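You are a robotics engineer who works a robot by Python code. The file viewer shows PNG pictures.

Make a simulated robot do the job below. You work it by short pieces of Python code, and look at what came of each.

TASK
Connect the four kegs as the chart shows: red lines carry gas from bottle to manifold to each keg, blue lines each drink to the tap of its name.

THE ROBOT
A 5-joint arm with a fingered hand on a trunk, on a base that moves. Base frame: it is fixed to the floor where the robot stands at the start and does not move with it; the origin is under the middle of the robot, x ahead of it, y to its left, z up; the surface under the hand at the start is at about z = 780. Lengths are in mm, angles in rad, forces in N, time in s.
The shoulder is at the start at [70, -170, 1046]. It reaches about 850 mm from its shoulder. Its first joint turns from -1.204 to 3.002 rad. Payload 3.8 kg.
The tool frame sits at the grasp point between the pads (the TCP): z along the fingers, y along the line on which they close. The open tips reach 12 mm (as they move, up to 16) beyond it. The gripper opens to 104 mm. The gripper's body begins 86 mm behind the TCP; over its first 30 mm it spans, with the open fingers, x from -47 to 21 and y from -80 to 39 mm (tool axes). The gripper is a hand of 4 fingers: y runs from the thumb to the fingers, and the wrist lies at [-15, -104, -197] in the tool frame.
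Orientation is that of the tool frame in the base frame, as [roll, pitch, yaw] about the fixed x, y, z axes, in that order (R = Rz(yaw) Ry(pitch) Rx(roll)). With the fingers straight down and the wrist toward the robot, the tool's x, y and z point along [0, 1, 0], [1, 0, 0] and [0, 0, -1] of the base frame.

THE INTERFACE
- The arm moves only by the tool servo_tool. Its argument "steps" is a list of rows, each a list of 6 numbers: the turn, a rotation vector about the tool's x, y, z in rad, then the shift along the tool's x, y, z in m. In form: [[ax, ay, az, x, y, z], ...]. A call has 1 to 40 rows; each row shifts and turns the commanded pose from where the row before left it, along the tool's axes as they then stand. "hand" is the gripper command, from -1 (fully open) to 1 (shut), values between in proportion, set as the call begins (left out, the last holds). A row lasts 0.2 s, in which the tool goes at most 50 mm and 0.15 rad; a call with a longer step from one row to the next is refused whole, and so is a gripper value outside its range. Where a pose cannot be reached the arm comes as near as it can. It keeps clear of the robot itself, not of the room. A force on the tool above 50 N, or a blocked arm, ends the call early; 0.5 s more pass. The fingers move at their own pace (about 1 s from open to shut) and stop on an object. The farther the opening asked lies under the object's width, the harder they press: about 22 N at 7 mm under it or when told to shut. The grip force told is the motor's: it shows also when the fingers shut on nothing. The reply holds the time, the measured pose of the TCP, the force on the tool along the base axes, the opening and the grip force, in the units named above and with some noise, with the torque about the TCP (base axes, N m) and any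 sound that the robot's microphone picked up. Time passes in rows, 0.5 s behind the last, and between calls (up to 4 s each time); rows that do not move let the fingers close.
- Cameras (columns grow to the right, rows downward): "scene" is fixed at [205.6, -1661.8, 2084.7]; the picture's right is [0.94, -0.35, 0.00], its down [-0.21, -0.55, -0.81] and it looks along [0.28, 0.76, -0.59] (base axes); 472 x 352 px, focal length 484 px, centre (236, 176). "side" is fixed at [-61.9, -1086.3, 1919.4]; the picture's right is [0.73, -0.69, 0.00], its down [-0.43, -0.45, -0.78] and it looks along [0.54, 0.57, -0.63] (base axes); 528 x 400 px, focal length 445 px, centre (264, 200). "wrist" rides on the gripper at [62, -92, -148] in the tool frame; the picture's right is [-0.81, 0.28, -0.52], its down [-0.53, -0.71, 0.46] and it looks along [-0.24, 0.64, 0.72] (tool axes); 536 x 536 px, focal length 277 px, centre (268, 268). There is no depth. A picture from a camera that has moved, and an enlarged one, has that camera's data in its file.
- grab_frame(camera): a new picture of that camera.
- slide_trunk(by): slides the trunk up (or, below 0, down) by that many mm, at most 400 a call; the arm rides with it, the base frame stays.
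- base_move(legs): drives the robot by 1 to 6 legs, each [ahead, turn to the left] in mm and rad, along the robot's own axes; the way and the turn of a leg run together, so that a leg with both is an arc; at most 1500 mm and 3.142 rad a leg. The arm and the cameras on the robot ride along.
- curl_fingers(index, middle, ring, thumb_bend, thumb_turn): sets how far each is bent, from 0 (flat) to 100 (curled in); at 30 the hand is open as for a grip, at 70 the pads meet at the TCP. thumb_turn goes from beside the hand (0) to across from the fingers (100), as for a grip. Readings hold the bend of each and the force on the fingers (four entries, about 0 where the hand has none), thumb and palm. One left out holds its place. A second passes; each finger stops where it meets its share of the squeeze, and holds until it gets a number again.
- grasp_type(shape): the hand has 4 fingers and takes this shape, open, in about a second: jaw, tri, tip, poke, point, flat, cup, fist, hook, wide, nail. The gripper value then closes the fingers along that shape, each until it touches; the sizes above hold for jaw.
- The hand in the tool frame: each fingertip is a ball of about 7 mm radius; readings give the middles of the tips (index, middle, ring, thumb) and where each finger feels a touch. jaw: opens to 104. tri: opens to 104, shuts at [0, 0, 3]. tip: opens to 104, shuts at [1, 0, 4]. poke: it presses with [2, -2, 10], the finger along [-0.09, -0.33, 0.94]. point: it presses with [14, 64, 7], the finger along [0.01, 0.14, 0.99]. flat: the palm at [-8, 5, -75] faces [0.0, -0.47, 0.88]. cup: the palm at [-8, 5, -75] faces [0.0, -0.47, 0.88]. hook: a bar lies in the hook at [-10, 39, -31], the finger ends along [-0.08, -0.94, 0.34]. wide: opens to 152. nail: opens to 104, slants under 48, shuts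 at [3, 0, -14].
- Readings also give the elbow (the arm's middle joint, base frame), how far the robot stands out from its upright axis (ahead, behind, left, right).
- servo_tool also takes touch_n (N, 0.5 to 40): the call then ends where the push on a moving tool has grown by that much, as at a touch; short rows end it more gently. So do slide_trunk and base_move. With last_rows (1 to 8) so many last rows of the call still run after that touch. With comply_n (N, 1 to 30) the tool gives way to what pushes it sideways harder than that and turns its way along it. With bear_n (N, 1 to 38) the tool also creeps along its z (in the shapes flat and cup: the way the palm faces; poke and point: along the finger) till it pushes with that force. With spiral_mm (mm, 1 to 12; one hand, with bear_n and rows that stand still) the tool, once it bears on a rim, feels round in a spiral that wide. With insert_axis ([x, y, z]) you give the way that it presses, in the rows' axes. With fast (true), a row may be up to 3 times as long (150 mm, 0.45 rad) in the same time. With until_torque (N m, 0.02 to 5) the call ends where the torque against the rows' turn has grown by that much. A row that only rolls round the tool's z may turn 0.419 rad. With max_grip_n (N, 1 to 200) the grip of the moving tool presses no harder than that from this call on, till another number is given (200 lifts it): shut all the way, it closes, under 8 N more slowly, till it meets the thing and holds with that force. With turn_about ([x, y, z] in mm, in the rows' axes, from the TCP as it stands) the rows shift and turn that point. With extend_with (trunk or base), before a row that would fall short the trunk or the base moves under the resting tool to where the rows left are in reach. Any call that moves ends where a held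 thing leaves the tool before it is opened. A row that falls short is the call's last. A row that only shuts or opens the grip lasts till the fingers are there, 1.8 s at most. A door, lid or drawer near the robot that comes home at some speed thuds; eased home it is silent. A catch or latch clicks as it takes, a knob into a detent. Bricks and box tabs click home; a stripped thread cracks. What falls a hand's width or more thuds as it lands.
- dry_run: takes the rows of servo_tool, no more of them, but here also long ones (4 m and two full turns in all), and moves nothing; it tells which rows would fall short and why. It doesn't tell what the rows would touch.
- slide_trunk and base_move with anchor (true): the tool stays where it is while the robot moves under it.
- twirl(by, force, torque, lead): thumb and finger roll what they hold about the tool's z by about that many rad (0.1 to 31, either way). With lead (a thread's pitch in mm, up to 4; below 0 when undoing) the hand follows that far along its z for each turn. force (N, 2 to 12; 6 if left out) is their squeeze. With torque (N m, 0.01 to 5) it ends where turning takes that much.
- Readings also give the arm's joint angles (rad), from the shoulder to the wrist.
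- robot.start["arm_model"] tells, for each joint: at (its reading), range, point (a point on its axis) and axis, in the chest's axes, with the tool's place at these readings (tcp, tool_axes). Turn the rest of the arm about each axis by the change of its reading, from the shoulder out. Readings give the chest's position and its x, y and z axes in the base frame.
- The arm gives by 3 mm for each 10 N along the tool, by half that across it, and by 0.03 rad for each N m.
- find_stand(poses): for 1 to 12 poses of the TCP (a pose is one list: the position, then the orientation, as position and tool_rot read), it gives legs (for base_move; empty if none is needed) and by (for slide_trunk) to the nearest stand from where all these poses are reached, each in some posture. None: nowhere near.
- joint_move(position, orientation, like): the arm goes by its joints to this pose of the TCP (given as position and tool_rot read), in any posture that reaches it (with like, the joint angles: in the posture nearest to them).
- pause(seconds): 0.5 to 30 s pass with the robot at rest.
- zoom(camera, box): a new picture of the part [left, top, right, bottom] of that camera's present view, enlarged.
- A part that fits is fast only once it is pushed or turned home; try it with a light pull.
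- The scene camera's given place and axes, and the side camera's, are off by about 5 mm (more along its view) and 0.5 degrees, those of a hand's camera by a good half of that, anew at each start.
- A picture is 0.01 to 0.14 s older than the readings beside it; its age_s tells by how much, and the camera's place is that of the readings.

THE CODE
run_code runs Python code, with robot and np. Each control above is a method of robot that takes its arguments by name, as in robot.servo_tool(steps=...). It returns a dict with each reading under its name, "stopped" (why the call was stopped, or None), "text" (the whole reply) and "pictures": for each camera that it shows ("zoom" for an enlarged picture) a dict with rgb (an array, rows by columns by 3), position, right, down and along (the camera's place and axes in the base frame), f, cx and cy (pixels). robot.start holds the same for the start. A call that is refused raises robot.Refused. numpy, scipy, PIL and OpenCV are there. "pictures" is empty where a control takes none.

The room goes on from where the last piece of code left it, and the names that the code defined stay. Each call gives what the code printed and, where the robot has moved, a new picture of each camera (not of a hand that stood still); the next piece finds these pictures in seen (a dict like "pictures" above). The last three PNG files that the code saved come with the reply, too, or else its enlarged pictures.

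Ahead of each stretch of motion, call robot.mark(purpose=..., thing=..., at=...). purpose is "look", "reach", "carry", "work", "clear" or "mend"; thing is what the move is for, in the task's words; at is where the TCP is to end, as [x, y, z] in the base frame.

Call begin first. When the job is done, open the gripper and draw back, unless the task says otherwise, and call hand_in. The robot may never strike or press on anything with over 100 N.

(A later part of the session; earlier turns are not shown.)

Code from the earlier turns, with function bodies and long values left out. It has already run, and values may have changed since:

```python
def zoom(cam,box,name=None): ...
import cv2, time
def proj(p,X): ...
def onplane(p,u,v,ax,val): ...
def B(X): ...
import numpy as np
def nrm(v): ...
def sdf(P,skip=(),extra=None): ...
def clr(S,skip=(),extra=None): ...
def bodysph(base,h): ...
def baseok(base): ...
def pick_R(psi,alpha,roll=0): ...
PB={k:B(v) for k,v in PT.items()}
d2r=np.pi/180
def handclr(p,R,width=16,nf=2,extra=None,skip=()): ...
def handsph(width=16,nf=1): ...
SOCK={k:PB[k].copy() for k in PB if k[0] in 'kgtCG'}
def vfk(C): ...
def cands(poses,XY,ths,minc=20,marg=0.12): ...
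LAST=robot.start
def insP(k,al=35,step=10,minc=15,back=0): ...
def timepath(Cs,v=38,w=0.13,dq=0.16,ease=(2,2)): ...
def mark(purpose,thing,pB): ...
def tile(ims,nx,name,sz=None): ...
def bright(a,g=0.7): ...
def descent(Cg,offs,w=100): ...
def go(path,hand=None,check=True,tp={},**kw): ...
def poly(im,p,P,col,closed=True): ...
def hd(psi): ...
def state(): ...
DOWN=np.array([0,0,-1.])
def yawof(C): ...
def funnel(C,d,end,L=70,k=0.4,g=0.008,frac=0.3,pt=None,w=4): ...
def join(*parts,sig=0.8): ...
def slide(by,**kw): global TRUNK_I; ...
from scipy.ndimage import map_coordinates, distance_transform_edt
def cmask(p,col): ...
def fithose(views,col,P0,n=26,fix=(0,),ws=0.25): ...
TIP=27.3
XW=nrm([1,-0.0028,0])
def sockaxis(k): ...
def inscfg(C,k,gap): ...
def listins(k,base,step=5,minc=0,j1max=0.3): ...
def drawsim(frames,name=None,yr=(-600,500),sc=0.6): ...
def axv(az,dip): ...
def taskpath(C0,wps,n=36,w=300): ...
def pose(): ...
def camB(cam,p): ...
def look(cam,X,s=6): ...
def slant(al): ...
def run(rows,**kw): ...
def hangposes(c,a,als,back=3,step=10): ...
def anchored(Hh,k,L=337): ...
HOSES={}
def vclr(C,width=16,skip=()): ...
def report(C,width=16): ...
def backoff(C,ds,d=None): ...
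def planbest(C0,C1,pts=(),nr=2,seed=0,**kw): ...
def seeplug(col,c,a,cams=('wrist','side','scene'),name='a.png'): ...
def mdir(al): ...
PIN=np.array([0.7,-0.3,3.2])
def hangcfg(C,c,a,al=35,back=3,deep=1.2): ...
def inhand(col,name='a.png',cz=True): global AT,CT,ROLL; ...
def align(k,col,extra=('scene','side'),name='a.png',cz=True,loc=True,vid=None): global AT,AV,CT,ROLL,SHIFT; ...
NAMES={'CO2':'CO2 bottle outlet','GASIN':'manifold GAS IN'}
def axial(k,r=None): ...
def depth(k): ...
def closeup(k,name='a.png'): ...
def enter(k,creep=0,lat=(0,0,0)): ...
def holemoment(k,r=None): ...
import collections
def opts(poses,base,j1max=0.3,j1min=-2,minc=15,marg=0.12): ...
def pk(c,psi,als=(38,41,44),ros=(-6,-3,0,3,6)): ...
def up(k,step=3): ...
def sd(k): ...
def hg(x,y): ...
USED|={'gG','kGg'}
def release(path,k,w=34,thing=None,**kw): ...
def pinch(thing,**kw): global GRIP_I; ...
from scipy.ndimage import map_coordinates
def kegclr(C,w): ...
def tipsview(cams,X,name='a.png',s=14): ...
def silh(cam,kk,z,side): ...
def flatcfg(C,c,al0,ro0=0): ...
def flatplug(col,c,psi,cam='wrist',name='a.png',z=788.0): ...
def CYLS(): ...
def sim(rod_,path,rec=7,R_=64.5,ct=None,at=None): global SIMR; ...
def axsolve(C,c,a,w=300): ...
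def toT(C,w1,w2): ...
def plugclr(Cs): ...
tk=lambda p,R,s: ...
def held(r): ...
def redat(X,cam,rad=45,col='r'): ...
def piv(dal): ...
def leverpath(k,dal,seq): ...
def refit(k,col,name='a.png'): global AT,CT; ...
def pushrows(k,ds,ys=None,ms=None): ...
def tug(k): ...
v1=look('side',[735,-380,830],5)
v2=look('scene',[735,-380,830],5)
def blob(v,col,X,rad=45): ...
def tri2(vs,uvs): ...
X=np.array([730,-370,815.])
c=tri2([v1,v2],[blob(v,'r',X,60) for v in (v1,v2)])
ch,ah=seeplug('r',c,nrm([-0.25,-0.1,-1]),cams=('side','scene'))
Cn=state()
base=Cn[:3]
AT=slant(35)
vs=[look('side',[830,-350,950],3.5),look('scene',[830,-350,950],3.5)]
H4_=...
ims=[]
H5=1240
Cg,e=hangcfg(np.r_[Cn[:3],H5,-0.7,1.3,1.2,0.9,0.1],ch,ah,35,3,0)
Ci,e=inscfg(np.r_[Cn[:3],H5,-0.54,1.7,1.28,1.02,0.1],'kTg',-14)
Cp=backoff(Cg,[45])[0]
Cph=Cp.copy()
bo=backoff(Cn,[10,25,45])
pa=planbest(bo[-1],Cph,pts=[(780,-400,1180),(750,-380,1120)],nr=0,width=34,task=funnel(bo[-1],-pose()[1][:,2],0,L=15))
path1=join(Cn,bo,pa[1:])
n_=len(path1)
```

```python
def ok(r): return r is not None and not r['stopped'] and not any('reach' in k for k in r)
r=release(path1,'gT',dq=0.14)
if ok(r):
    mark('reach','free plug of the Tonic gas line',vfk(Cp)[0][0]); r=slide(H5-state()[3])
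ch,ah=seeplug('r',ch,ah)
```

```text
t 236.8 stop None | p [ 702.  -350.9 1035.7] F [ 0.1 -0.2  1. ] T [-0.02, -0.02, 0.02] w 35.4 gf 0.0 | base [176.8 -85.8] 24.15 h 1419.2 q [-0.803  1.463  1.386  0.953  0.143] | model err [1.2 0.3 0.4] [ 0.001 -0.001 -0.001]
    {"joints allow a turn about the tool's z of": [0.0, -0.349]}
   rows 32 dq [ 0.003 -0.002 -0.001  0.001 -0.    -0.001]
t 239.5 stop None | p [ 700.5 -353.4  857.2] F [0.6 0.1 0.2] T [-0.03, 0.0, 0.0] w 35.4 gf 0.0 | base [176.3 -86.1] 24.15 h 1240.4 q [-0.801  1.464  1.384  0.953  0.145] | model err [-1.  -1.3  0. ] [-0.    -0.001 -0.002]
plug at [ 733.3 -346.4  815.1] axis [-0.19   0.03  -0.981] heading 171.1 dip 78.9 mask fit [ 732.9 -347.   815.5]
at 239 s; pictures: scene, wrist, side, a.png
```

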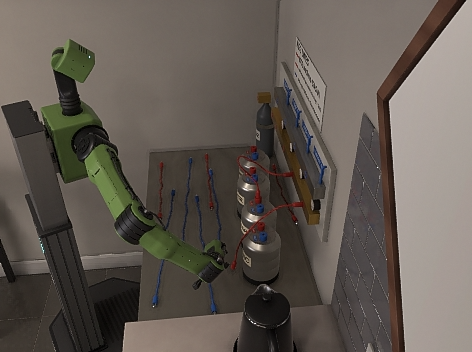

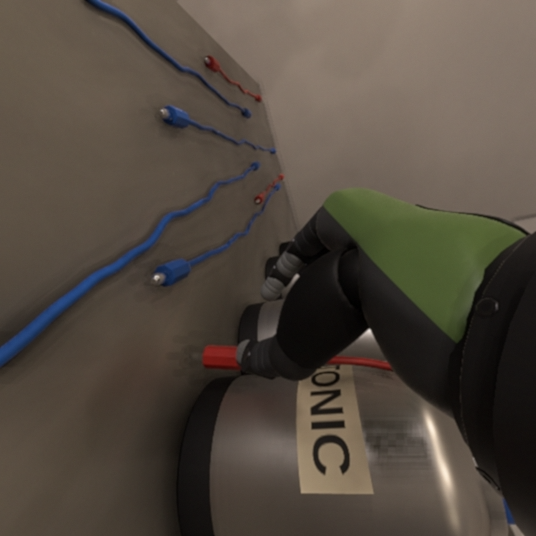

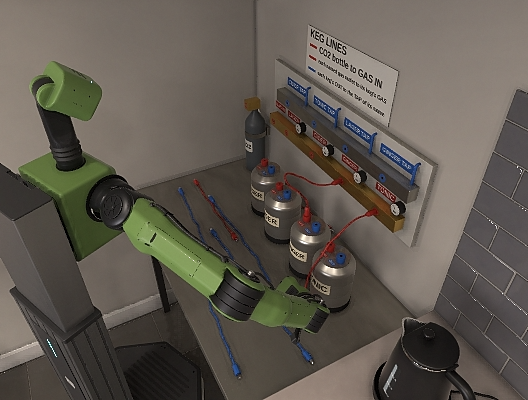

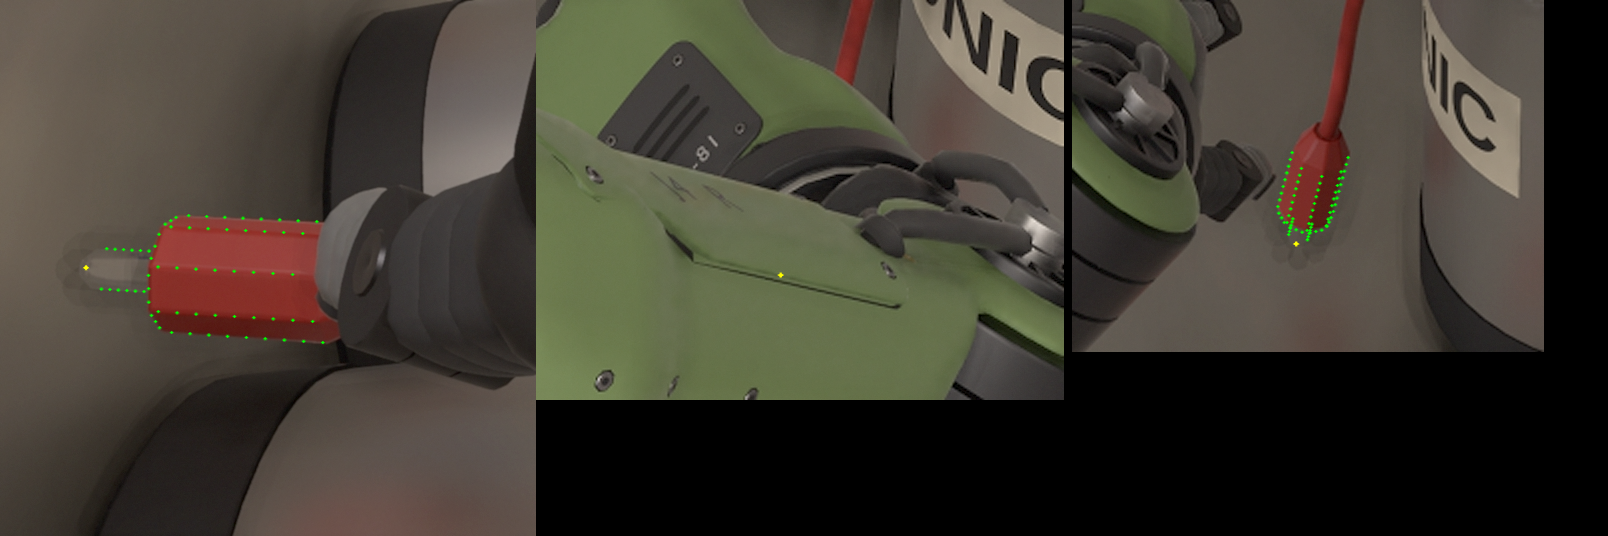

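```python
def linein(Cn,Cg,n=6):
    pn,Rn=[x[0] for x in vfk(Cn)[:2]]; pg,Rg=[x[0] for x in vfk(Cg)[:2]]; d=pn+Rn@PIN-pg-Rg@PIN; z=-Rg[:,2]; ax=d@z; lat=d-ax*z
    return join(np.vstack([Cn,descent(Cg,[ax*z*f+lat*f**2 for f in (0.15,0.35,0.6,0.8)])[::-1],Cg]),sig=0.3)
Cn=state(); Cg,e=hangcfg(np.r_[Cn[:4],Cg[4:]],ch,ah,36,4.5,0.2); print(e,yawof(Cg))
AT=slant(36); CT=PIN+4.5*AT
rdT=anchored(np.vstack([ch-22*ah,H4_[1:]]),'gT'); S=SOCK['kTg']
frs=[]
for wps in ([((722,-352,880),axv(180,85)),((728,-358,960),axv(0,88)),((765,-358,1035),axv(0,82)),((812,-345,1058),axv(0,88)),(S+[0,0,TIP+22],DOWN)],
            [((722,-358,880),axv(180,85)),((728,-372,960),axv(0,88)),((765,-372,1035),axv(0,82)),((812,-352,1058),axv(0,88)),(S+[0,0,TIP+22],DOWN)]):
    pc=taskpath(Cg,wps); print(report(pc,12),plugclr(pc)); rr,fr=sim(rdT,np.vstack([pc,inscfg(pc[-1],'kTg',-14)[0]]),5,65); frs+=fr[1:]; print(rr.X[::3].round().tolist())
drawsim(frs,'b.png')
```

```text
3.327814421391635e-05 5.050930738131798
ik err 0.1 max joint step 0.12
fing 19@15 hand 57@0 arm 65@21 body 330@0 self 264@24 cam 90@22 hose -3@35 jlim 0.30 (np.float64(1.0), np.float64(-8.0))
end [array([ 949., -355., 1083.]), array([ 1., -0.,  0.])] tq y [-0.06 -0.09 -0.14 -0.15 -0.14 -0.1   0.    0.02 -0.12 -0.27]
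[[830.0, -334.0, 1006.0], [822.0, -328.0, 1058.0], [798.0, -294.0, 1082.0], [797.0, -255.0, 1059.0], [832.0, -265.0, 1030.0], [861.0, -304.0, 1038.0], [886.0, -338.0, 1065.0], [928.0, -355.0, 1083.0], [975.0, -355.0, 1083.0]]
ik err 0.1 max joint step 0.13
fing 20@0 hand 57@0 arm 50@21 body 330@0 self 265@25 cam 90@22 hose -3@35 jlim 0.30 (np.float64(1.0), np.float64(-8.0))
end [array([ 949., -355., 1083.]), array([ 1., -0.,  0.])] tq y [-0.06 -0.09 -0.14 -0.15 -0.12 -0.05  0.01 -0.02 -0.12 -0.27]
[[830.0, -334.0, 1006.0], [822.0, -328.0, 1058.0], [798.0, -294.0, 1082.0], [797.0, -255.0, 1058.0], [831.0, -265.0, 1030.0], [861.0, -304.0, 1038.0], [886.0, -339.0, 1065.0], [928.0, -355.0, 1083.0], [975.0, -355.0, 1083.0]]
at 239 s; pictures: b.png
```

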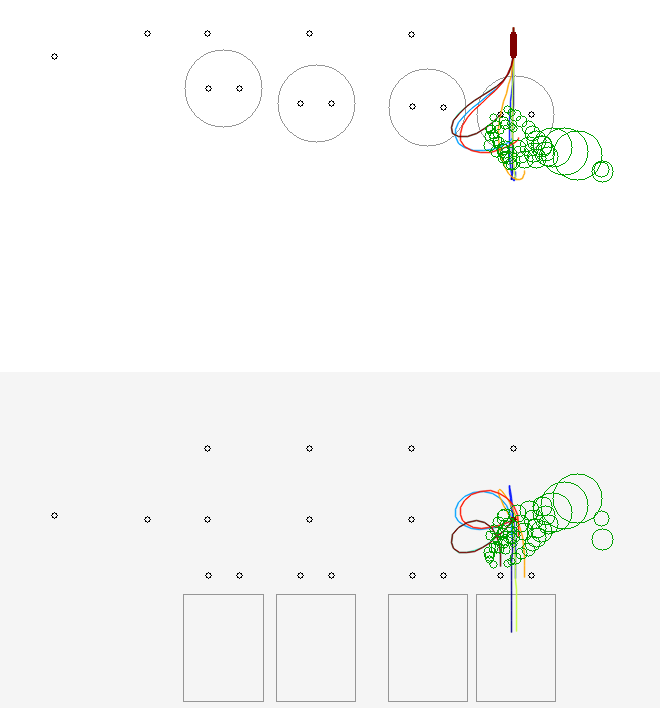

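```python
mark('reach','free plug of the Tonic gas line',vfk(Cg)[0][0])
r=go(linein(Cn,Cg),tp=dict(v=12,w=0.08))
r=pinch(''); inhand('r',name='b.png'); al=np.degrees(np.arctan2(AT[2],AT[0])); print('ahead %.1f outward %.1f'%((CT-PIN)@AT,(CT-PIN)@mdir(al)))
if r['grip_width']>5 and abs(al-36)<8:
    pc=taskpath(state(),[((724,-346,880),axv(180,85)),((730,-344,960),axv(0,88)),((768,-340,1035),axv(0,82)),((812,-335,1056),axv(0,88)),(S+[0,0,TIP+20],DOWN)])
    mark('carry','Tonic gas line to the '+NAMES['kTg'],vfk(pc[-1])[0][0]); r=go(pc,tp=dict(v=28,w=0.11,dq=0.13,ease=(2,3)))
```

```text
t 241.1 stop None | p [ 733.  -346.7  822. ] F [-0.2 -1.2 -0.1] T [0.03, -0.03, 0.0] w 35.4 gf 0.0 | base [176.6 -87.1] 24.15 h 1240.1 q [-0.75   1.367  1.571  0.44   0.073] | model err [-0.5  0.7 -0.9] [0.002 0.001 0.001]
    {"joints allow a turn about the tool's z of": [0.0, 0.0]}
   rows 7 miss [ 0.4 -0.3 -0.3] [0.07 0.16 0.22] dq [-0.324 -0.001  0.005 -0.003  0.005  0.003]
t 242.6 stop None | p [ 732.8 -346.6  822. ] F [-0.1 -0.3 -0.2] T [0.02, -0.05, 0.02] w 15.8 gf 22.7 | base [176.6 -87. ] 24.15 h 1240.1 q [-0.752  1.367  1.571  0.442  0.073] | model err [ 0.2  0.7 -0.4] [ 0.    -0.001 -0.001]
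    {'mean force': [-0.08, -0.12, 0.3], 'touch': [[0.0, 7.6, 3.9], None, None, [1.7, -7.4, 2.5]], "joints allow a turn about the tool's z of": [0.0, 0.0]}
in hand [ 4.1 -0.2  4.2] slant 35.6 yaw -0.8 roll -6 score 0.98 pinch mid -0.1
ahead 3.3 outward -1.2
ik err 0.1 max joint step 0.11
t 246.8 stop None | p [ 828.6 -336.  1043.8] F [-0.4 -0.  -0.7] T [0.01, -0.01, -0.01] w 10.5 gf 22.3 | base [176.9 -87.1] 24.15 h 1240.1 q [-0.515  1.751  1.236  1.136  0.14 ] | model err [-0.2 -1.1 -1.2] [ 0.    -0.001 -0.   ]
    {'touch': [[-0.4, 8.6, 3.3], None, None, [1.3, -7.3, 1.9]], "joints allow a turn about the tool's z of": [0.175, 0.0]}
   rows 19 miss [-0.4 -1.8 -0.8] [ 0.12 -0.07  0.12] dq [ 0.278  0.    -0.001 -0.001  0.004 -0.001]
at 247 s; pictures: scene, wrist, side, b.png
```

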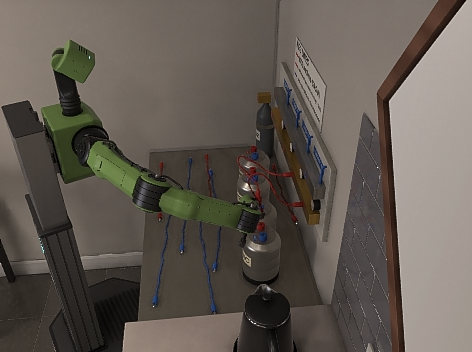

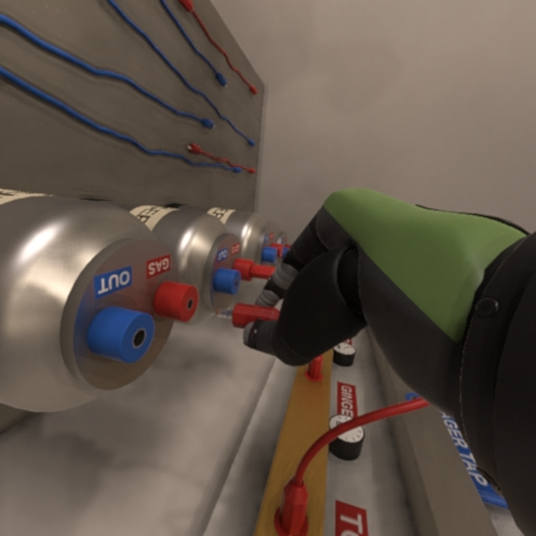

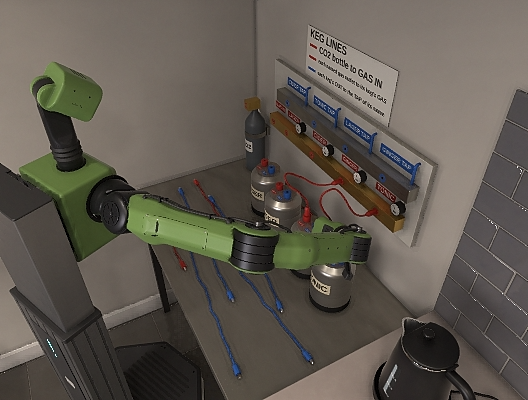

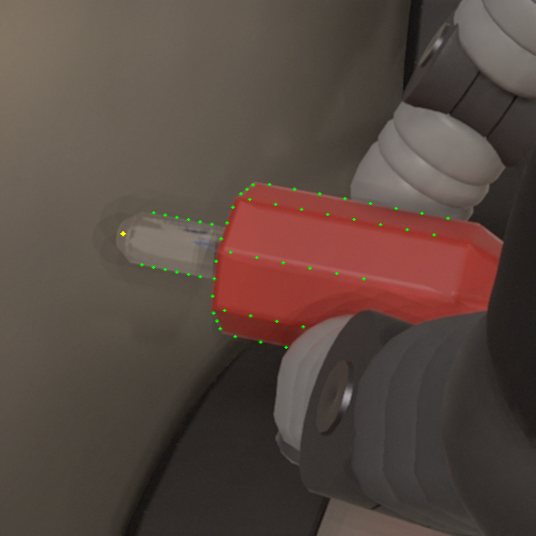

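```python
ps=align('kTg','r',vid='v_kTg'); al=np.degrees(np.arctan2(AT[2],AT[0])); print('ahead %.1f outward %.1f'%((CT-PIN)@AT,(CT-PIN)@mdir(al)))
```

```text
holes ['kGo', 'kTg', 'kTo'] tool shift [ 0.3 -0.6  0.9] rot [-0.0011 -0.0003  0.0047] res 0.7
hole: wrist [ 0. -0. -0.] 1.09 | wrist only tip [ 3.6  1.6 20.6] score 0.97 | depth by 0 points: +0.0 profile 0 0 0 0 0 0 0 0 0 0 0 0 0
in hand [3.4 0.5 5.3] slant 42.8 yaw -1.4 mid 0.1 | tip - hole [ 3.6  1.6 20.6] axis [ 0.11   0.062 -0.992]
ahead 3.4 outward -0.3
at 252 s; pictures: a.png
```

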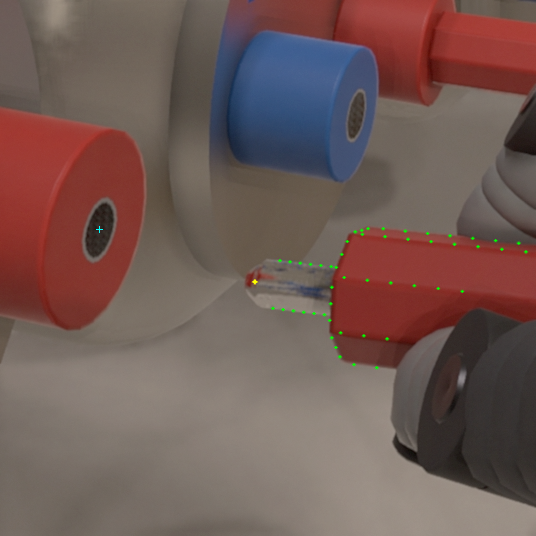

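```python
k='kTg'; al0=np.degrees(np.arctan2(AT[2],AT[0])); refit(k,'r',name='b.png'); al1=np.degrees(np.arctan2(AT[2],AT[0]))
okk=enter(k,creep=-float(np.clip(0.8*(al1-al0),0,3))); print(okk,holemoment(k)); refit(k,'r')
```

```text
in hand [3.4 0.5 5.5] slant 43.0 yaw -1.8 score 0.96 tip - hole [ 3.9  1.6 20.6] axis [ 0.117  0.057 -0.991]
t 258.8 stop None | p [ 828.5 -333.5 1019.3] F [-1.   1.5  3.8] T [0.0, -0.04, 0.01] w 10.2 gf 21.9 | base [176.3 -85.7] 24.16 h 1239.0 q [-0.578  1.785  1.272  1.031  0.257] | model err [-0.5  0.1  1.6] [ 0.001 -0.003  0.   ]
    {'touch': [[0.5, 8.4, 4.7], None, None, [-0.2, -7.4, 2.8]], "joints allow a turn about the tool's z of": [0.175, 0.0]}
depth 5.6 (array([ 0.7,  0.1, -5.6]), array([ 0.003, -0.001, -1.   ]))
True push 3.8 side(y) 1.9 side(m) -0.2 | moment about m -71 about y -41
in hand [2.9 0.6 5.3] slant 43.6 yaw -2.3 score 0.95 tip - hole [ 1.2  0.1 -5.1] axis [ 0.016 -0.003 -1.   ]
at 259 s; pictures: scene, wrist, side, b.png, a.png
```

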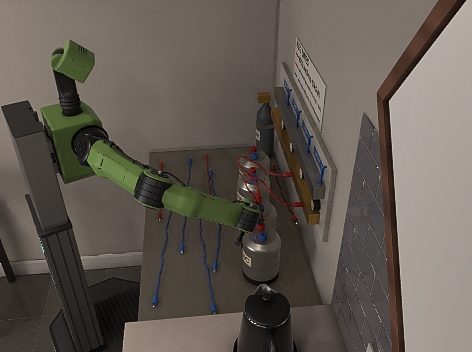

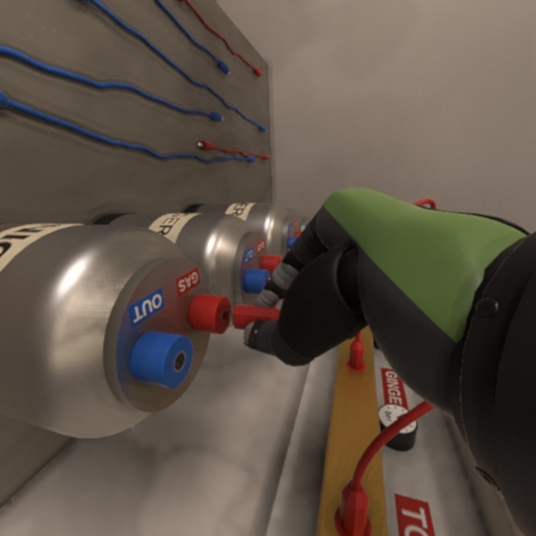

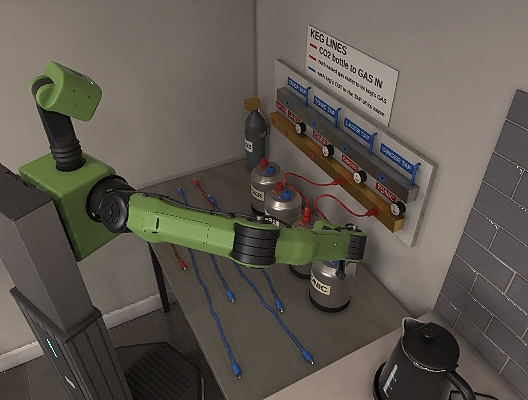

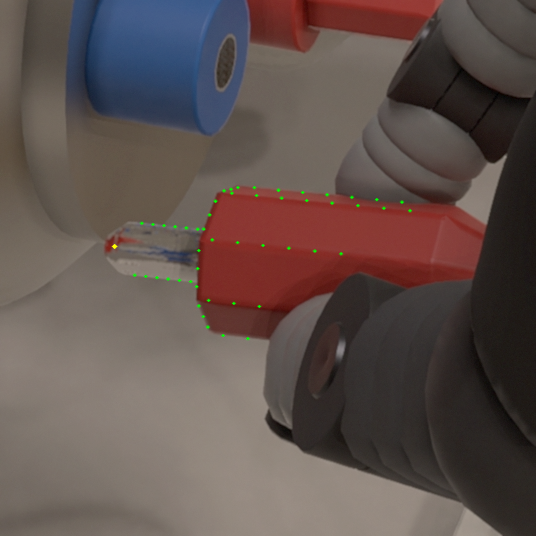

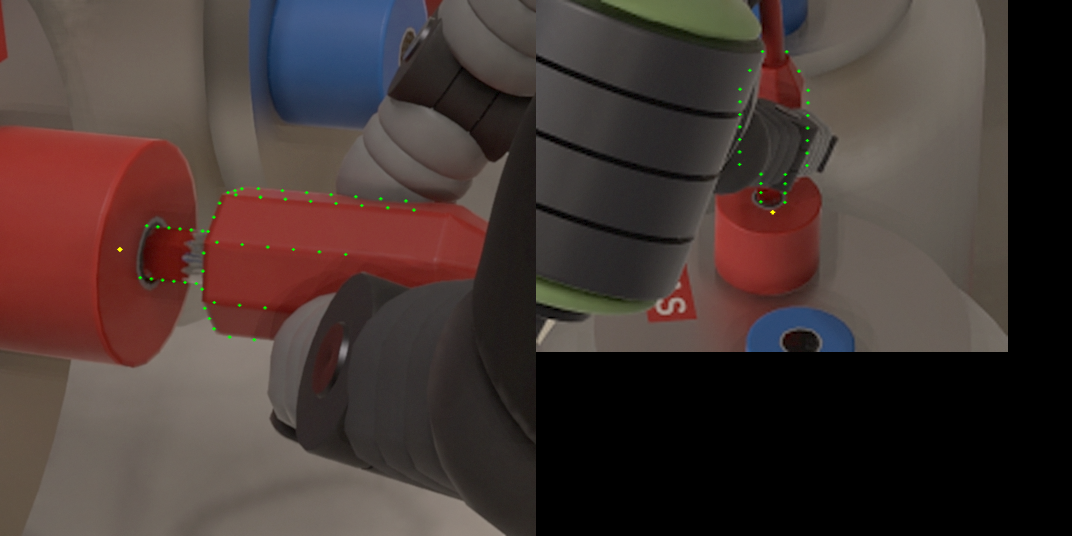

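```python
mark('work','press the plug home in the '+NAMES[k],pose()[0]+9*DOWN)
ds=np.arange(1.5,15.1,1.5); ys=np.minimum(0.6-0.22*(ds-4),0.6*ds/4); ms=-np.minimum(ds*0.2,0.6)
r=run(pushrows(k,ds,ys,ms),touch_n=13); print(r.get('heard'),holemoment(k),depth(k)); closeup(k)
```

```text
t 261.1 stop None | p [ 828.  -334.6 1007.8] F [-1.5  3.1 12.7] T [0.09, -0.05, 0.0] w 10.1 gf 22.2 | base [174.6 -84.1] 24.16 h 1238.5 q [-0.583  1.765  1.293  0.976  0.264] | model err [-0.5 -1.5  1.6] [-0.001 -0.001 -0.002]
    {'touch': [[-0.6, 9.0, 3.9], None, None, [-1.3, -7.3, 2.0]], "joints allow a turn about the tool's z of": [0.175, 0.0], 'heard': 'snap'}
snap push 12.7 side(y) 3.9 side(m) -0.1 | moment about m -23 about y -54 16.3
at 261 s; pictures: scene, wrist, side, a.png
```

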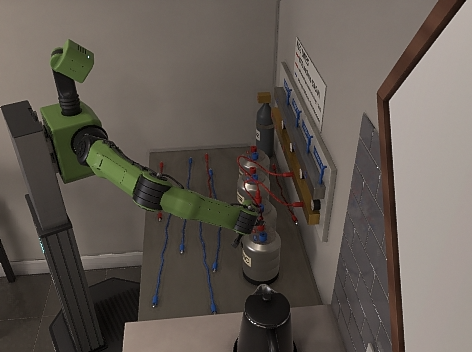

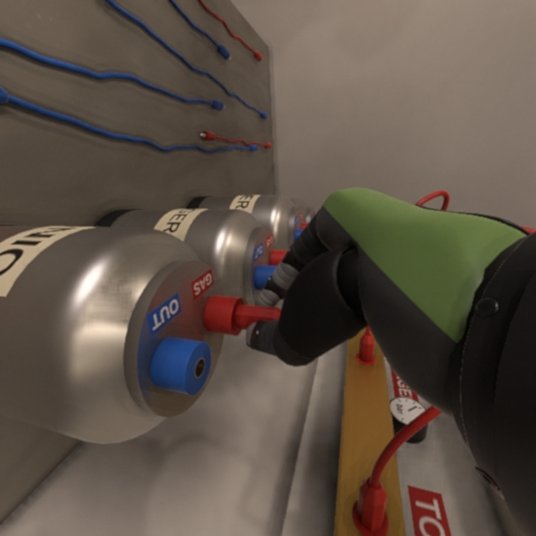

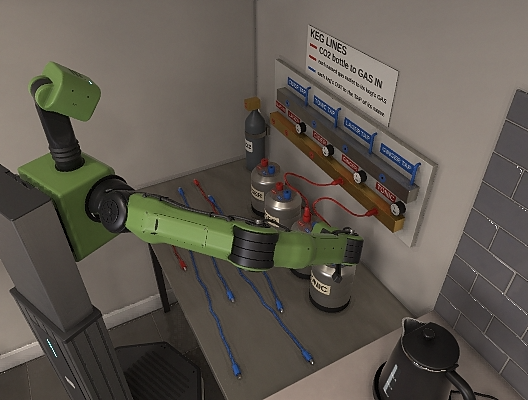

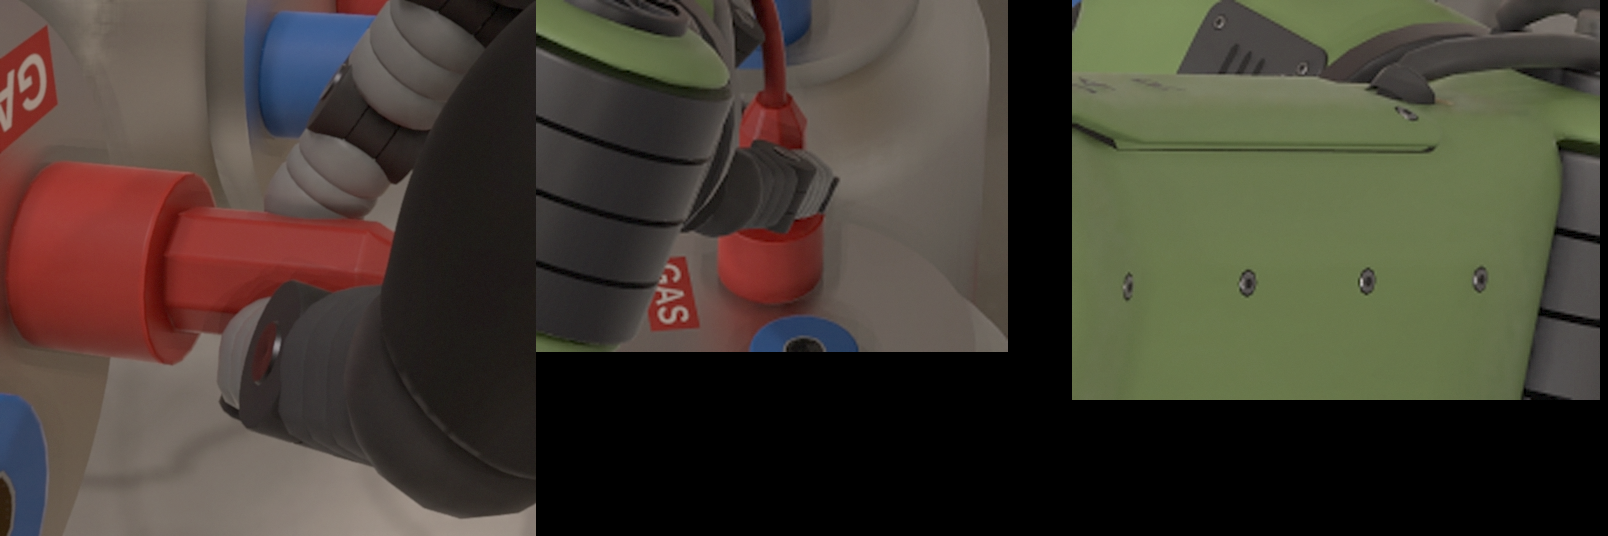

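```python
r=tug('kTg'); USED.add('kTg')
c5L,a5L=seeplug('r',PB['R5L'],hd(90*d2r),cams=('scene',),name='b.png')
print([np.round(handsph(w,1)[0][[2,3,4,5,6,-1]]).tolist() for w in (30,60,80,100)])
def wallclr(p,R,w):
    F_,Hh=handsph(w,1); S_=np.vstack([F_,Hh]); P=p+S_[:,:3]@R.T; d=sdf(np.c_[P[:,:2],P[:,2]],skip=()) if False else None
    return (1020-P[:,0]-S_[:,3]).min(),(P[:,2]-S_[:,3]-780.5).min(),P[6],P[28]
for ps_,al_,ro_,w in [(90,0,0,80),(90,0,0,100),(90,0,-3,80),(110,-20,0,60),(110,-35,0,60),(120,-35,0,50),(120,-50,0,40),(130,-45,0,40),(110,-45,0,70),(100,-30,0,80)]:
    R=pick_R(ps_*d2r,al_*d2r,ro_*d2r); tipw=np.array([1008.5,PB['R5L'][1],790]); p=tipw-R@handsph(w,1)[0][6,:3]; o_=wallclr(p,R,w); f,hh=handclr(p,R,w,nf=1)
    print(ps_,al_,ro_,w,'wall %.1f table %.1f'%o_[:2],'thumb',o_[3].round(),'clr',f[0].round(),hh[0].round())
```

```text
t 262.9 stop None | p [ 829.2 -334.5 1013.9] F [  0.4   0.5 -10.2] T [-0.05, -0.05, -0.01] w 10.2 gf 22.0 | base [178.  -87.8] 24.15 h 1239.0 q [-0.583  1.784  1.276  1.026  0.262] | model err [-0.2  0.9 -0.9] [ 0.    -0.001  0.001]
    {'touch': [[2.4, 7.3, 4.4], None, None, [2.2, -7.1, 3.6]], "joints allow a turn about the tool's z of": [0.175, 0.0]}
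pull 10.2 depth 8.8 None
plug at [991.4 282.1 789.1] axis [0.004 0.997 0.075] heading 89.8 dip -4.3 mask fit [991.  283.2 790.6]
[[[8.0, 38.0, -55.0, 10.0], [6.0, 44.0, -39.0, 10.0], [4.0, 39.0, -25.0, 8.0], [1.0, 33.0, -11.0, 8.0], [1.0, 22.0, 4.0, 7.0], [0.0, -23.0, 3.0, 7.0]], [[8.0, 41.0, -56.0, 10.0], [6.0, 49.0, -40.0, 10.0], [4.0, 47.0, -26.0, 8.0], [1.0, 44.0, -12.0, 8.0], [1.0, 37.0, 4.0, 7.0], [0.0, -38.0, 3.0, 7.0]], [[8.0, 43.0, -57.0, 10.0], [6.0, 52.0, -41.0, 10.0], [4.0, 52.0, -27.0, 8.0], [1.0, 52.0, -13.0, 8.0], [1.0, 47.0, 4.0, 7.0], [0.0, -48.0, 3.0, 7.0]], [[8.0, 45.0, -58.0, 10.0], [6.0, 54.0, -42.0, 10.0], [4.0, 57.0, -28.0, 8.0], [1.0, 60.0, -13.0, 8.0], [1.0, 57.0, 4.0, 7.0], [0.0, -58.0, 3.0, 7.0]]]
90 0 0 80 wall -3.0 table 2.5 thumb [914. 281. 790.] clr -3.0 20.0
90 0 0 100 wall 1.0 table 2.5 thumb [894. 281. 790.] clr 1.0 30.0
90 0 -3 80 wall -0.7 table -2.0 thumb [914. 281. 786.] clr -1.0 25.0
110 -20 0 60 wall -2.5 table 2.5 thumb [938. 256. 791.] clr -3.0 10.0
110 -35 0 60 wall -0.5 table 2.5 thumb [938. 256. 791.] clr -0.0 19.0
120 -35 0 50 wall 0.4 table 2.5 thumb [952. 249. 791.] clr 0.0 18.0
120 -50 0 40 wall 0.6 table 2.5 thumb [961. 254. 791.] clr 1.0 8.0
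130 -45 0 40 wall 2.7 table 2.5 thumb [967. 246. 791.] clr 3.0 20.0
110 -45 0 70 wall 1.5 table 2.5 thumb [929. 252. 791.] clr 2.0 12.0
100 -30 0 80 wall -0.0 table 2.5 thumb [915. 265. 791.] clr -0.0 21.0
at 263 s; pictures: scene, wrist, side, b.png
```

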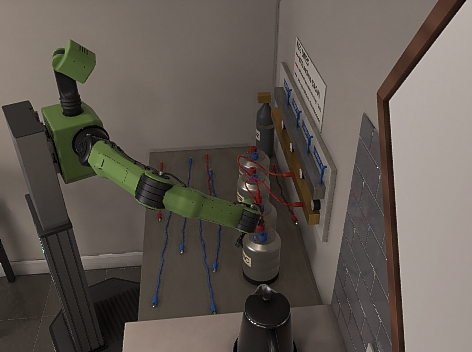

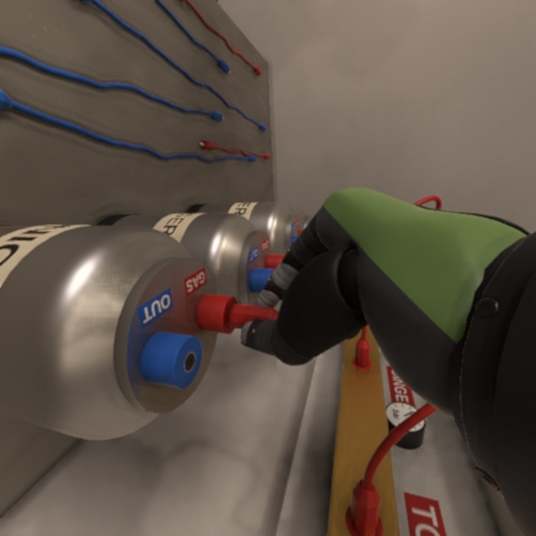

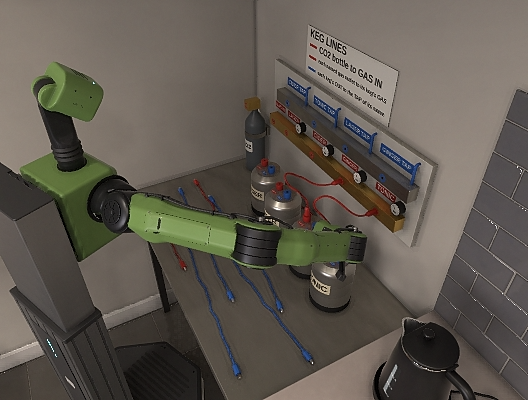

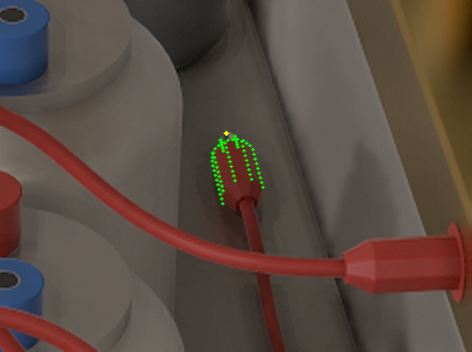

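```python
v=look('scene',[1000,282,785],12); g=cv2.GaussianBlur(v['rgb'].astype(np.float32).mean(2),(0,0),1)
Xs=np.arange(975,1045,2.5); uv=proj(v,np.c_[Xs,np.full(len(Xs),250),np.full(len(Xs),780.5)]); print(dict(zip(Xs.tolist(),map_coordinates(g,[uv[:,1],uv[:,0]],order=1).round().astype(int).tolist())))
def diagposes(cP,psis,als,ws=(40,),s_=7):
    out=[]
    for ps_ in psis:
        for al_ in als:
            for w in ws:
                R=pick_R(ps_*d2r,al_*d2r,0); tipw=cP+[16.5,s_+16.5*np.tan((ps_-90)*d2r)*0.5,0]; tipw[2]=789.5; p=tipw-R@handsph(w,1)[0][6,:3]; f,hh=handclr(p,R,w,nf=1)
                if f[0]>1.5 and hh[0]>10: out.append(((ps_,al_,w),p,R))
    return out
P5=diagposes(c5L,range(110,141,5),range(-55,-24,5),(36,50)); print(len(P5),[x[0] for x in P5][::3])
ST={'R5':P5,'R5b':sum([pk([790,380,789.],ps_,(41,),(-3,0,3)) for ps_ in (120,135,150)],[]),'R2L':pk(PB['R2L'],90),'R1L':pk(PB['R1L'],90),'B4L':pk(PB['B4L'],90)}
for k_ in ['gC','gL','GASIN','CO2']: ST[k_+'^']=up(k_); ST[k_+'>']=sd(k_)
for k_ in ['kCg','kLg']: ST[k_]=insP(k_,38,8,12)
ST['hC']=hg(750,-30); ST['hL']=hg(775,140); ST['hI']=hg(850,255)
XY_=[(x,y) for x in (120,160,200,240,280) for y in range(60,261,40)]; TH=np.arange(30,91,10)
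FE=collections.defaultdict(dict)
for n,P_ in ST.items():
    if not P_: print(n,'no poses'); continue
    L,Cs,K=cands(P_,XY_,TH*d2r,minc=15)
    for l,C in zip(L,Cs):
        if n[-1]!='^' and C[4]>0.4: continue
        if n[-1]=='^' and C[7]>-1: continue
        FE[(int(C[0]),int(C[1]),int(round(C[2]/d2r)))].setdefault(n,[]).append(C[3])
for b in sorted(FE,key=lambda b:-len(FE[b])-5*('R5' in FE[b]))[:22]: print(b,' '.join('%s:%d-%d'%(n,min(h)/10,max(h)/10) for n,h in FE[b].items()))
```

```text
{975.0: 44, 977.5: 38, 980.0: 31, 982.5: 24, 985.0: 24, 987.5: 22, 990.0: 28, 992.5: 26, 995.0: 26, 997.5: 35, 1000.0: 35, 1002.5: 43, 1005.0: 44, 1007.5: 44, 1010.0: 44, 1012.5: 44, 1015.0: 37, 1017.5: 31, 1020.0: 29, 1022.5: 40, 1025.0: 42, 1027.5: 43, 1030.0: 44, 1032.5: 44, 1035.0: 45, 1037.5: 47, 1040.0: 48, 1042.5: 48}
17 [(125, -40, 50), (130, -35, 50), (135, -40, 36), (135, -30, 50), (140, -45, 36), (140, -40, 50)]
(160, 180, 60) R5:108-125 R2L:107-142 B4L:127-147 gC^:146-146 gC>:138-146 gL^:141-146 gL>:139-147 GASIN^:143-143 GASIN>:140-144 CO2>:85-139 kCg:129-147 kLg:130-145 hC:130-144 hL:123-145 hI:113-147
(160, 260, 60) R5:114-131 R2L:124-143 B4L:139-147 gC^:94-96 gC>:138-143 gL^:138-144 gL>:138-147 GASIN^:141-147 GASIN>:139-147 CO2>:140-144 kCg:146-146 kLg:125-145 hC:127-131 hL:135-145 hI:117-146
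(200, 260, 50) R5:109-129 R2L:113-145 B4L:127-147 gC^:144-147 gC>:132-147 gL^:140-144 gL>:139-147 GASIN^:141-141 GASIN>:139-144 CO2>:86-139 kCg:133-146 kLg:128-146 hC:127-147 hL:132-146 hI:111-127
(240, 220, 50) R5:108-138 R2L:120-133 R1L:130-130 B4L:123-146 gC^:144-146 gC>:136-146 gL>:144-147 GASIN^:145-145 GASIN>:142-144 CO2>:94-138 kCg:130-145 kLg:128-146 hC:131-145 hL:133-143 hI:113-127
(240, 260, 50) R5:108-136 R2L:117-146 R1L:127-127 B4L:132-146 gC^:147-147 gC>:136-146 gL^:147-147 gL>:143-147 GASIN>:144-146 CO2>:132-140 kCg:135-146 kLg:132-147 hC:129-147 hL:134-144 hI:109-132
(200, 220, 50) R5:111-130 R2L:115-135 B4L:119-147 gC^:141-146 gC>:129-147 gL^:145-145 gL>:139-146 GASIN^:142-142 GASIN>:137-142 CO2>:90-137 kCg:132-144 kLg:128-145 hC:129-146 hL:118-145 hI:110-128
(160, 260, 50) R5:110-125 R2L:107-143 B4L:123-144 gC^:140-145 gC>:129-142 gL^:138-144 gL>:82-143 GASIN^:143-143 GASIN>:132-141 CO2>:82-137 kCg:131-146 kLg:120-145 hC:123-145 hL:130-141 hI:112-137
(240, 260, 40) R5:114-130 R2L:124-147 R1L:137-147 B4L:113-132 gC^:136-145 gC>:129-146 gL^:144-144 gL>:136-146 GASIN>:130-139 CO2>:107-126 kCg:128-146 kLg:126-147 hC:127-147 hL:128-145 hI:110-130
(280, 260, 40) R5:112-136 R2L:131-145 R1L:140-146 B4L:116-142 gC^:140-147 gC>:135-146 gL^:146-146 gL>:141-147 GASIN>:136-141 CO2>:108-127 kCg:134-146 kLg:125-147 hC:129-145 hL:130-140 hI:110-123
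(120, 220, 60) R5:113-122 R2L:112-147 B4L:129-146 gC^:101-146 gC>:133-138 gL^:138-147 gL>:82-143 GASIN^:130-146 GASIN>:79-141 CO2>:80-139 kCg:134-147 kLg:124-144 hC:122-139 hL:124-146 hI:115-134
(200, 100, 60) R5:110-121 R2L:121-122 B4L:110-126 gC^:144-147 gC>:143-146 gL^:147-147 gL>:146-147 GASIN^:142-142 GASIN>:138-143 CO2>:106-136 kCg:134-145 kLg:127-146 hC:135-146 hL:116-140 hI:110-128
(120, 100, 70) R5:108-114 R2L:109-138 B4L:126-146 gC^:146-146 gC>:140-147 gL^:139-144 gL>:138-146 GASIN^:145-145 GASIN>:138-142 CO2>:85-137 kCg:134-147 kLg:126-145 hC:132-139 hL:125-147 hI:107-144
(120, 180, 60) R5:108-115 R2L:105-147 B4L:123-146 gC^:141-146 gC>:130-142 gL^:137-144 gL>:79-143 GASIN^:130-140 GASIN>:79-140 CO2>:77-133 kCg:133-145 kLg:115-147 hC:126-144 hL:124-146 hI:114-134
(160, 140, 60) R5:110-117 R2L:105-147 B4L:118-147 gC^:142-147 gC>:136-146 gL^:141-147 gL>:140-146 GASIN^:144-144 GASIN>:138-142 CO2>:83-135 kCg:128-147 kLg:125-147 hC:132-146 hL:121-144 hI:112-147
(160, 220, 50) R5:112-120 R2L:116-146 B4L:118-145 gC^:135-147 gC>:118-144 gL^:139-146 gL>:81-142 GASIN^:146-146 GASIN>:130-139 CO2>:86-135 kCg:130-147 kLg:84-146 hC:126-147 hL:120-139 hI:112-135
(200, 180, 50) R5:112-121 R2L:118-132 B4L:112-146 gC^:138-147 gC>:132-146 gL^:147-147 gL>:139-145 GASIN^:145-145 GASIN>:133-140 CO2>:87-129 kCg:126-146 kLg:86-145 hC:130-147 hL:116-144 hI:111-147
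(200, 260, 40) R5:117-117 R2L:135-142 R1L:131-146 B4L:113-122 gC^:128-144 gC>:88-143 gL^:140-147 gL>:130-143 GASIN>:85-137 CO2>:107-123 kCg:124-145 kLg:85-144 hC:124-143 hL:117-136 hI:109-141
(160, 220, 60) R5:112-129 R2L:111-137 B4L:135-147 gC>:140-146 gL^:141-145 gL>:136-147 GASIN^:142-142 GASIN>:140-145 CO2>:135-142 kCg:136-146 kLg:128-145 hC:127-141 hL:135-145 hI:115-147
(200, 220, 60) R5:111-130 R2L:117-125 B4L:145-145 gC>:144-147 gL^:146-146 gL>:144-146 GASIN^:147-147 GASIN>:145-147 CO2>:138-147 kCg:137-147 kLg:136-146 hC:130-141 hL:137-145 hI:114-145
(200, 140, 60) R5:109-132 R2L:107-125 B4L:121-142 gC^:146-146 gC>:143-146 gL^:147-147 gL>:145-147 GASIN>:142-145 CO2>:93-141 kCg:132-147 kLg:130-145 hC:135-145 hL:119-143 hI:110-127
(240, 180, 50) R5:110-132 R2L:119-147 B4L:113-144 gC^:142-147 gC>:138-146 gL>:144-147 GASIN^:146-146 GASIN>:138-142 CO2>:102-131 kCg:133-146 kLg:125-147 hC:132-146 hL:132-141 hI:111-130
(280, 220, 40) R5:113-127 R2L:127-127 R1L:144-146 B4L:119-143 gC^:143-146 gC>:138-147 gL^:147-147 gL>:140-146 GASIN>:132-139 kCg:133-146 kLg:133-145 hC:130-145 hL:128-137 hI:107-120
at 263 s; pictures: 835_zoom.png
```

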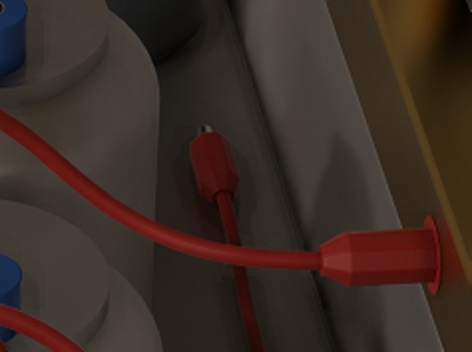

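```python
vs_=camB('scene',zoom('scene',[0,200,160,320])); vd=camB('side',zoom('side',[0,200,264,400]))
tile([bright(vs_['rgb']),bright(vd['rgb'])],2,'a.png')
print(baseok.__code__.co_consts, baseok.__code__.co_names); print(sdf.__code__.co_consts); print(bodysph((0,0,0),1300)[:40].round().tolist()); print(robot.start.get('stands out'))
```

```text
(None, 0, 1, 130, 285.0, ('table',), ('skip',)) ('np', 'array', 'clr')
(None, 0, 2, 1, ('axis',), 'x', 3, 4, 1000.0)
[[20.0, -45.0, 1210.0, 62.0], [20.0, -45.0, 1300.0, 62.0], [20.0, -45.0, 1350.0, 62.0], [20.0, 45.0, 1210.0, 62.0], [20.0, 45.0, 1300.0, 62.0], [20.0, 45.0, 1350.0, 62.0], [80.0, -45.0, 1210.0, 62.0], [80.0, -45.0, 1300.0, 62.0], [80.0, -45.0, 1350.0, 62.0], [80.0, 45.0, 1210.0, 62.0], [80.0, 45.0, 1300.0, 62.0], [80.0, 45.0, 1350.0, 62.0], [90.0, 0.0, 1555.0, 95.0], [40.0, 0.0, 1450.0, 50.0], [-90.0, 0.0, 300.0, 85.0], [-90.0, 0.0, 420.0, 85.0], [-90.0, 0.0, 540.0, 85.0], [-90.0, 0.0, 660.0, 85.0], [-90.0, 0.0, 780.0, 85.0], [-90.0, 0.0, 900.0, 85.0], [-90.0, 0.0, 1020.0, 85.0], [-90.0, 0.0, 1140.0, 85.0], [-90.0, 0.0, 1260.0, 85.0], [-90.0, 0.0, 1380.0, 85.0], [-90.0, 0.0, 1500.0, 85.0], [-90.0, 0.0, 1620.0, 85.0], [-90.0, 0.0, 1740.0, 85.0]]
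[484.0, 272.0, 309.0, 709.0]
at 263 s; pictures: a.png
```

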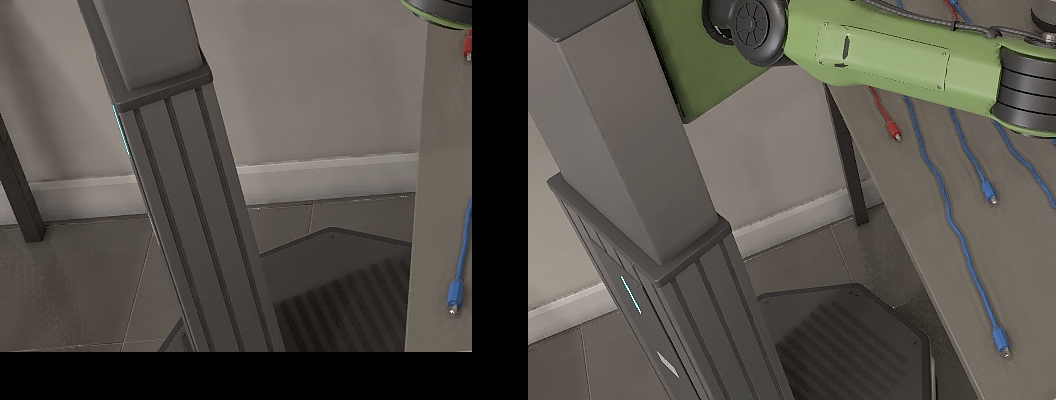

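```python
print('skirting scene',[onplane(vs_,u,w,2,0).round() for u,w in ((60,222),(250,206),(410,195))],'leg',onplane(vs_,35,241,2,0).round())
print('skirting side',[onplane(vd,u,w,2,0).round() for u,w in ((10,343),(220,260),(350,207))],'table leg',onplane(vd,334,224,2,0).round())
b=state()[:3]
for z in (150,200):
    pts=[onplane(vd,u,w,2,z) for u,w in ((232,297),(328,284),(400,335),(405,395))]+[onplane(vs_,u,w,2,z) for u,w in ((330,227),(410,243),(262,254))]
    print(z,[(round(np.linalg.norm(P[:2]-b[:2])),round((np.degrees(np.arctan2(P[1]-b[1],P[0]-b[0])-b[2])+180)%360-180)) for P in pts])
print([ (y,baseok((200,y,0.7)),np.round(clr(np.array([[200,y,130,285.]]),skip=('table',)))) for y in (150,200,250)])
```

```text
skirting scene [array([-421.,  490.,    0.]), array([-55., 490.,   0.]), array([260., 484.,   0.])] leg [-457.  445.    0.]
skirting side [array([-325.,  488.,   -0.]), array([160., 482.,   0.]), array([505., 483.,   0.])] table leg [449. 450.   0.]
150 [(337, 68), (325, 31), (292, -10), (249, -38), (363, 71), (327, 45), (343, 91)]
200 [(300, 68), (295, 27), (280, -16), (251, -44), (315, 69), (288, 41), (295, 92)]
Traceback (most recent call last):
  File "code193", line 8, in <module>
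    print([ (y,baseok((200,y,0.7)),np.round(clr(np.array([[200,y,130,285.]]),skip=('table',)))) for y in (150,200,250)])
                                   ~~~~~~~~^^^^^^^^^^^^^^^^^^^^^^^^^^^^^^^^^^^^^^^^^^^^^^^^^^^
TypeError: ufunc 'rint' not supported for the input types, and the inputs could not be safely coerced to any supported types according to the casting rule ''safe''
at 263 s; pictures: none, as the robot has not moved
```

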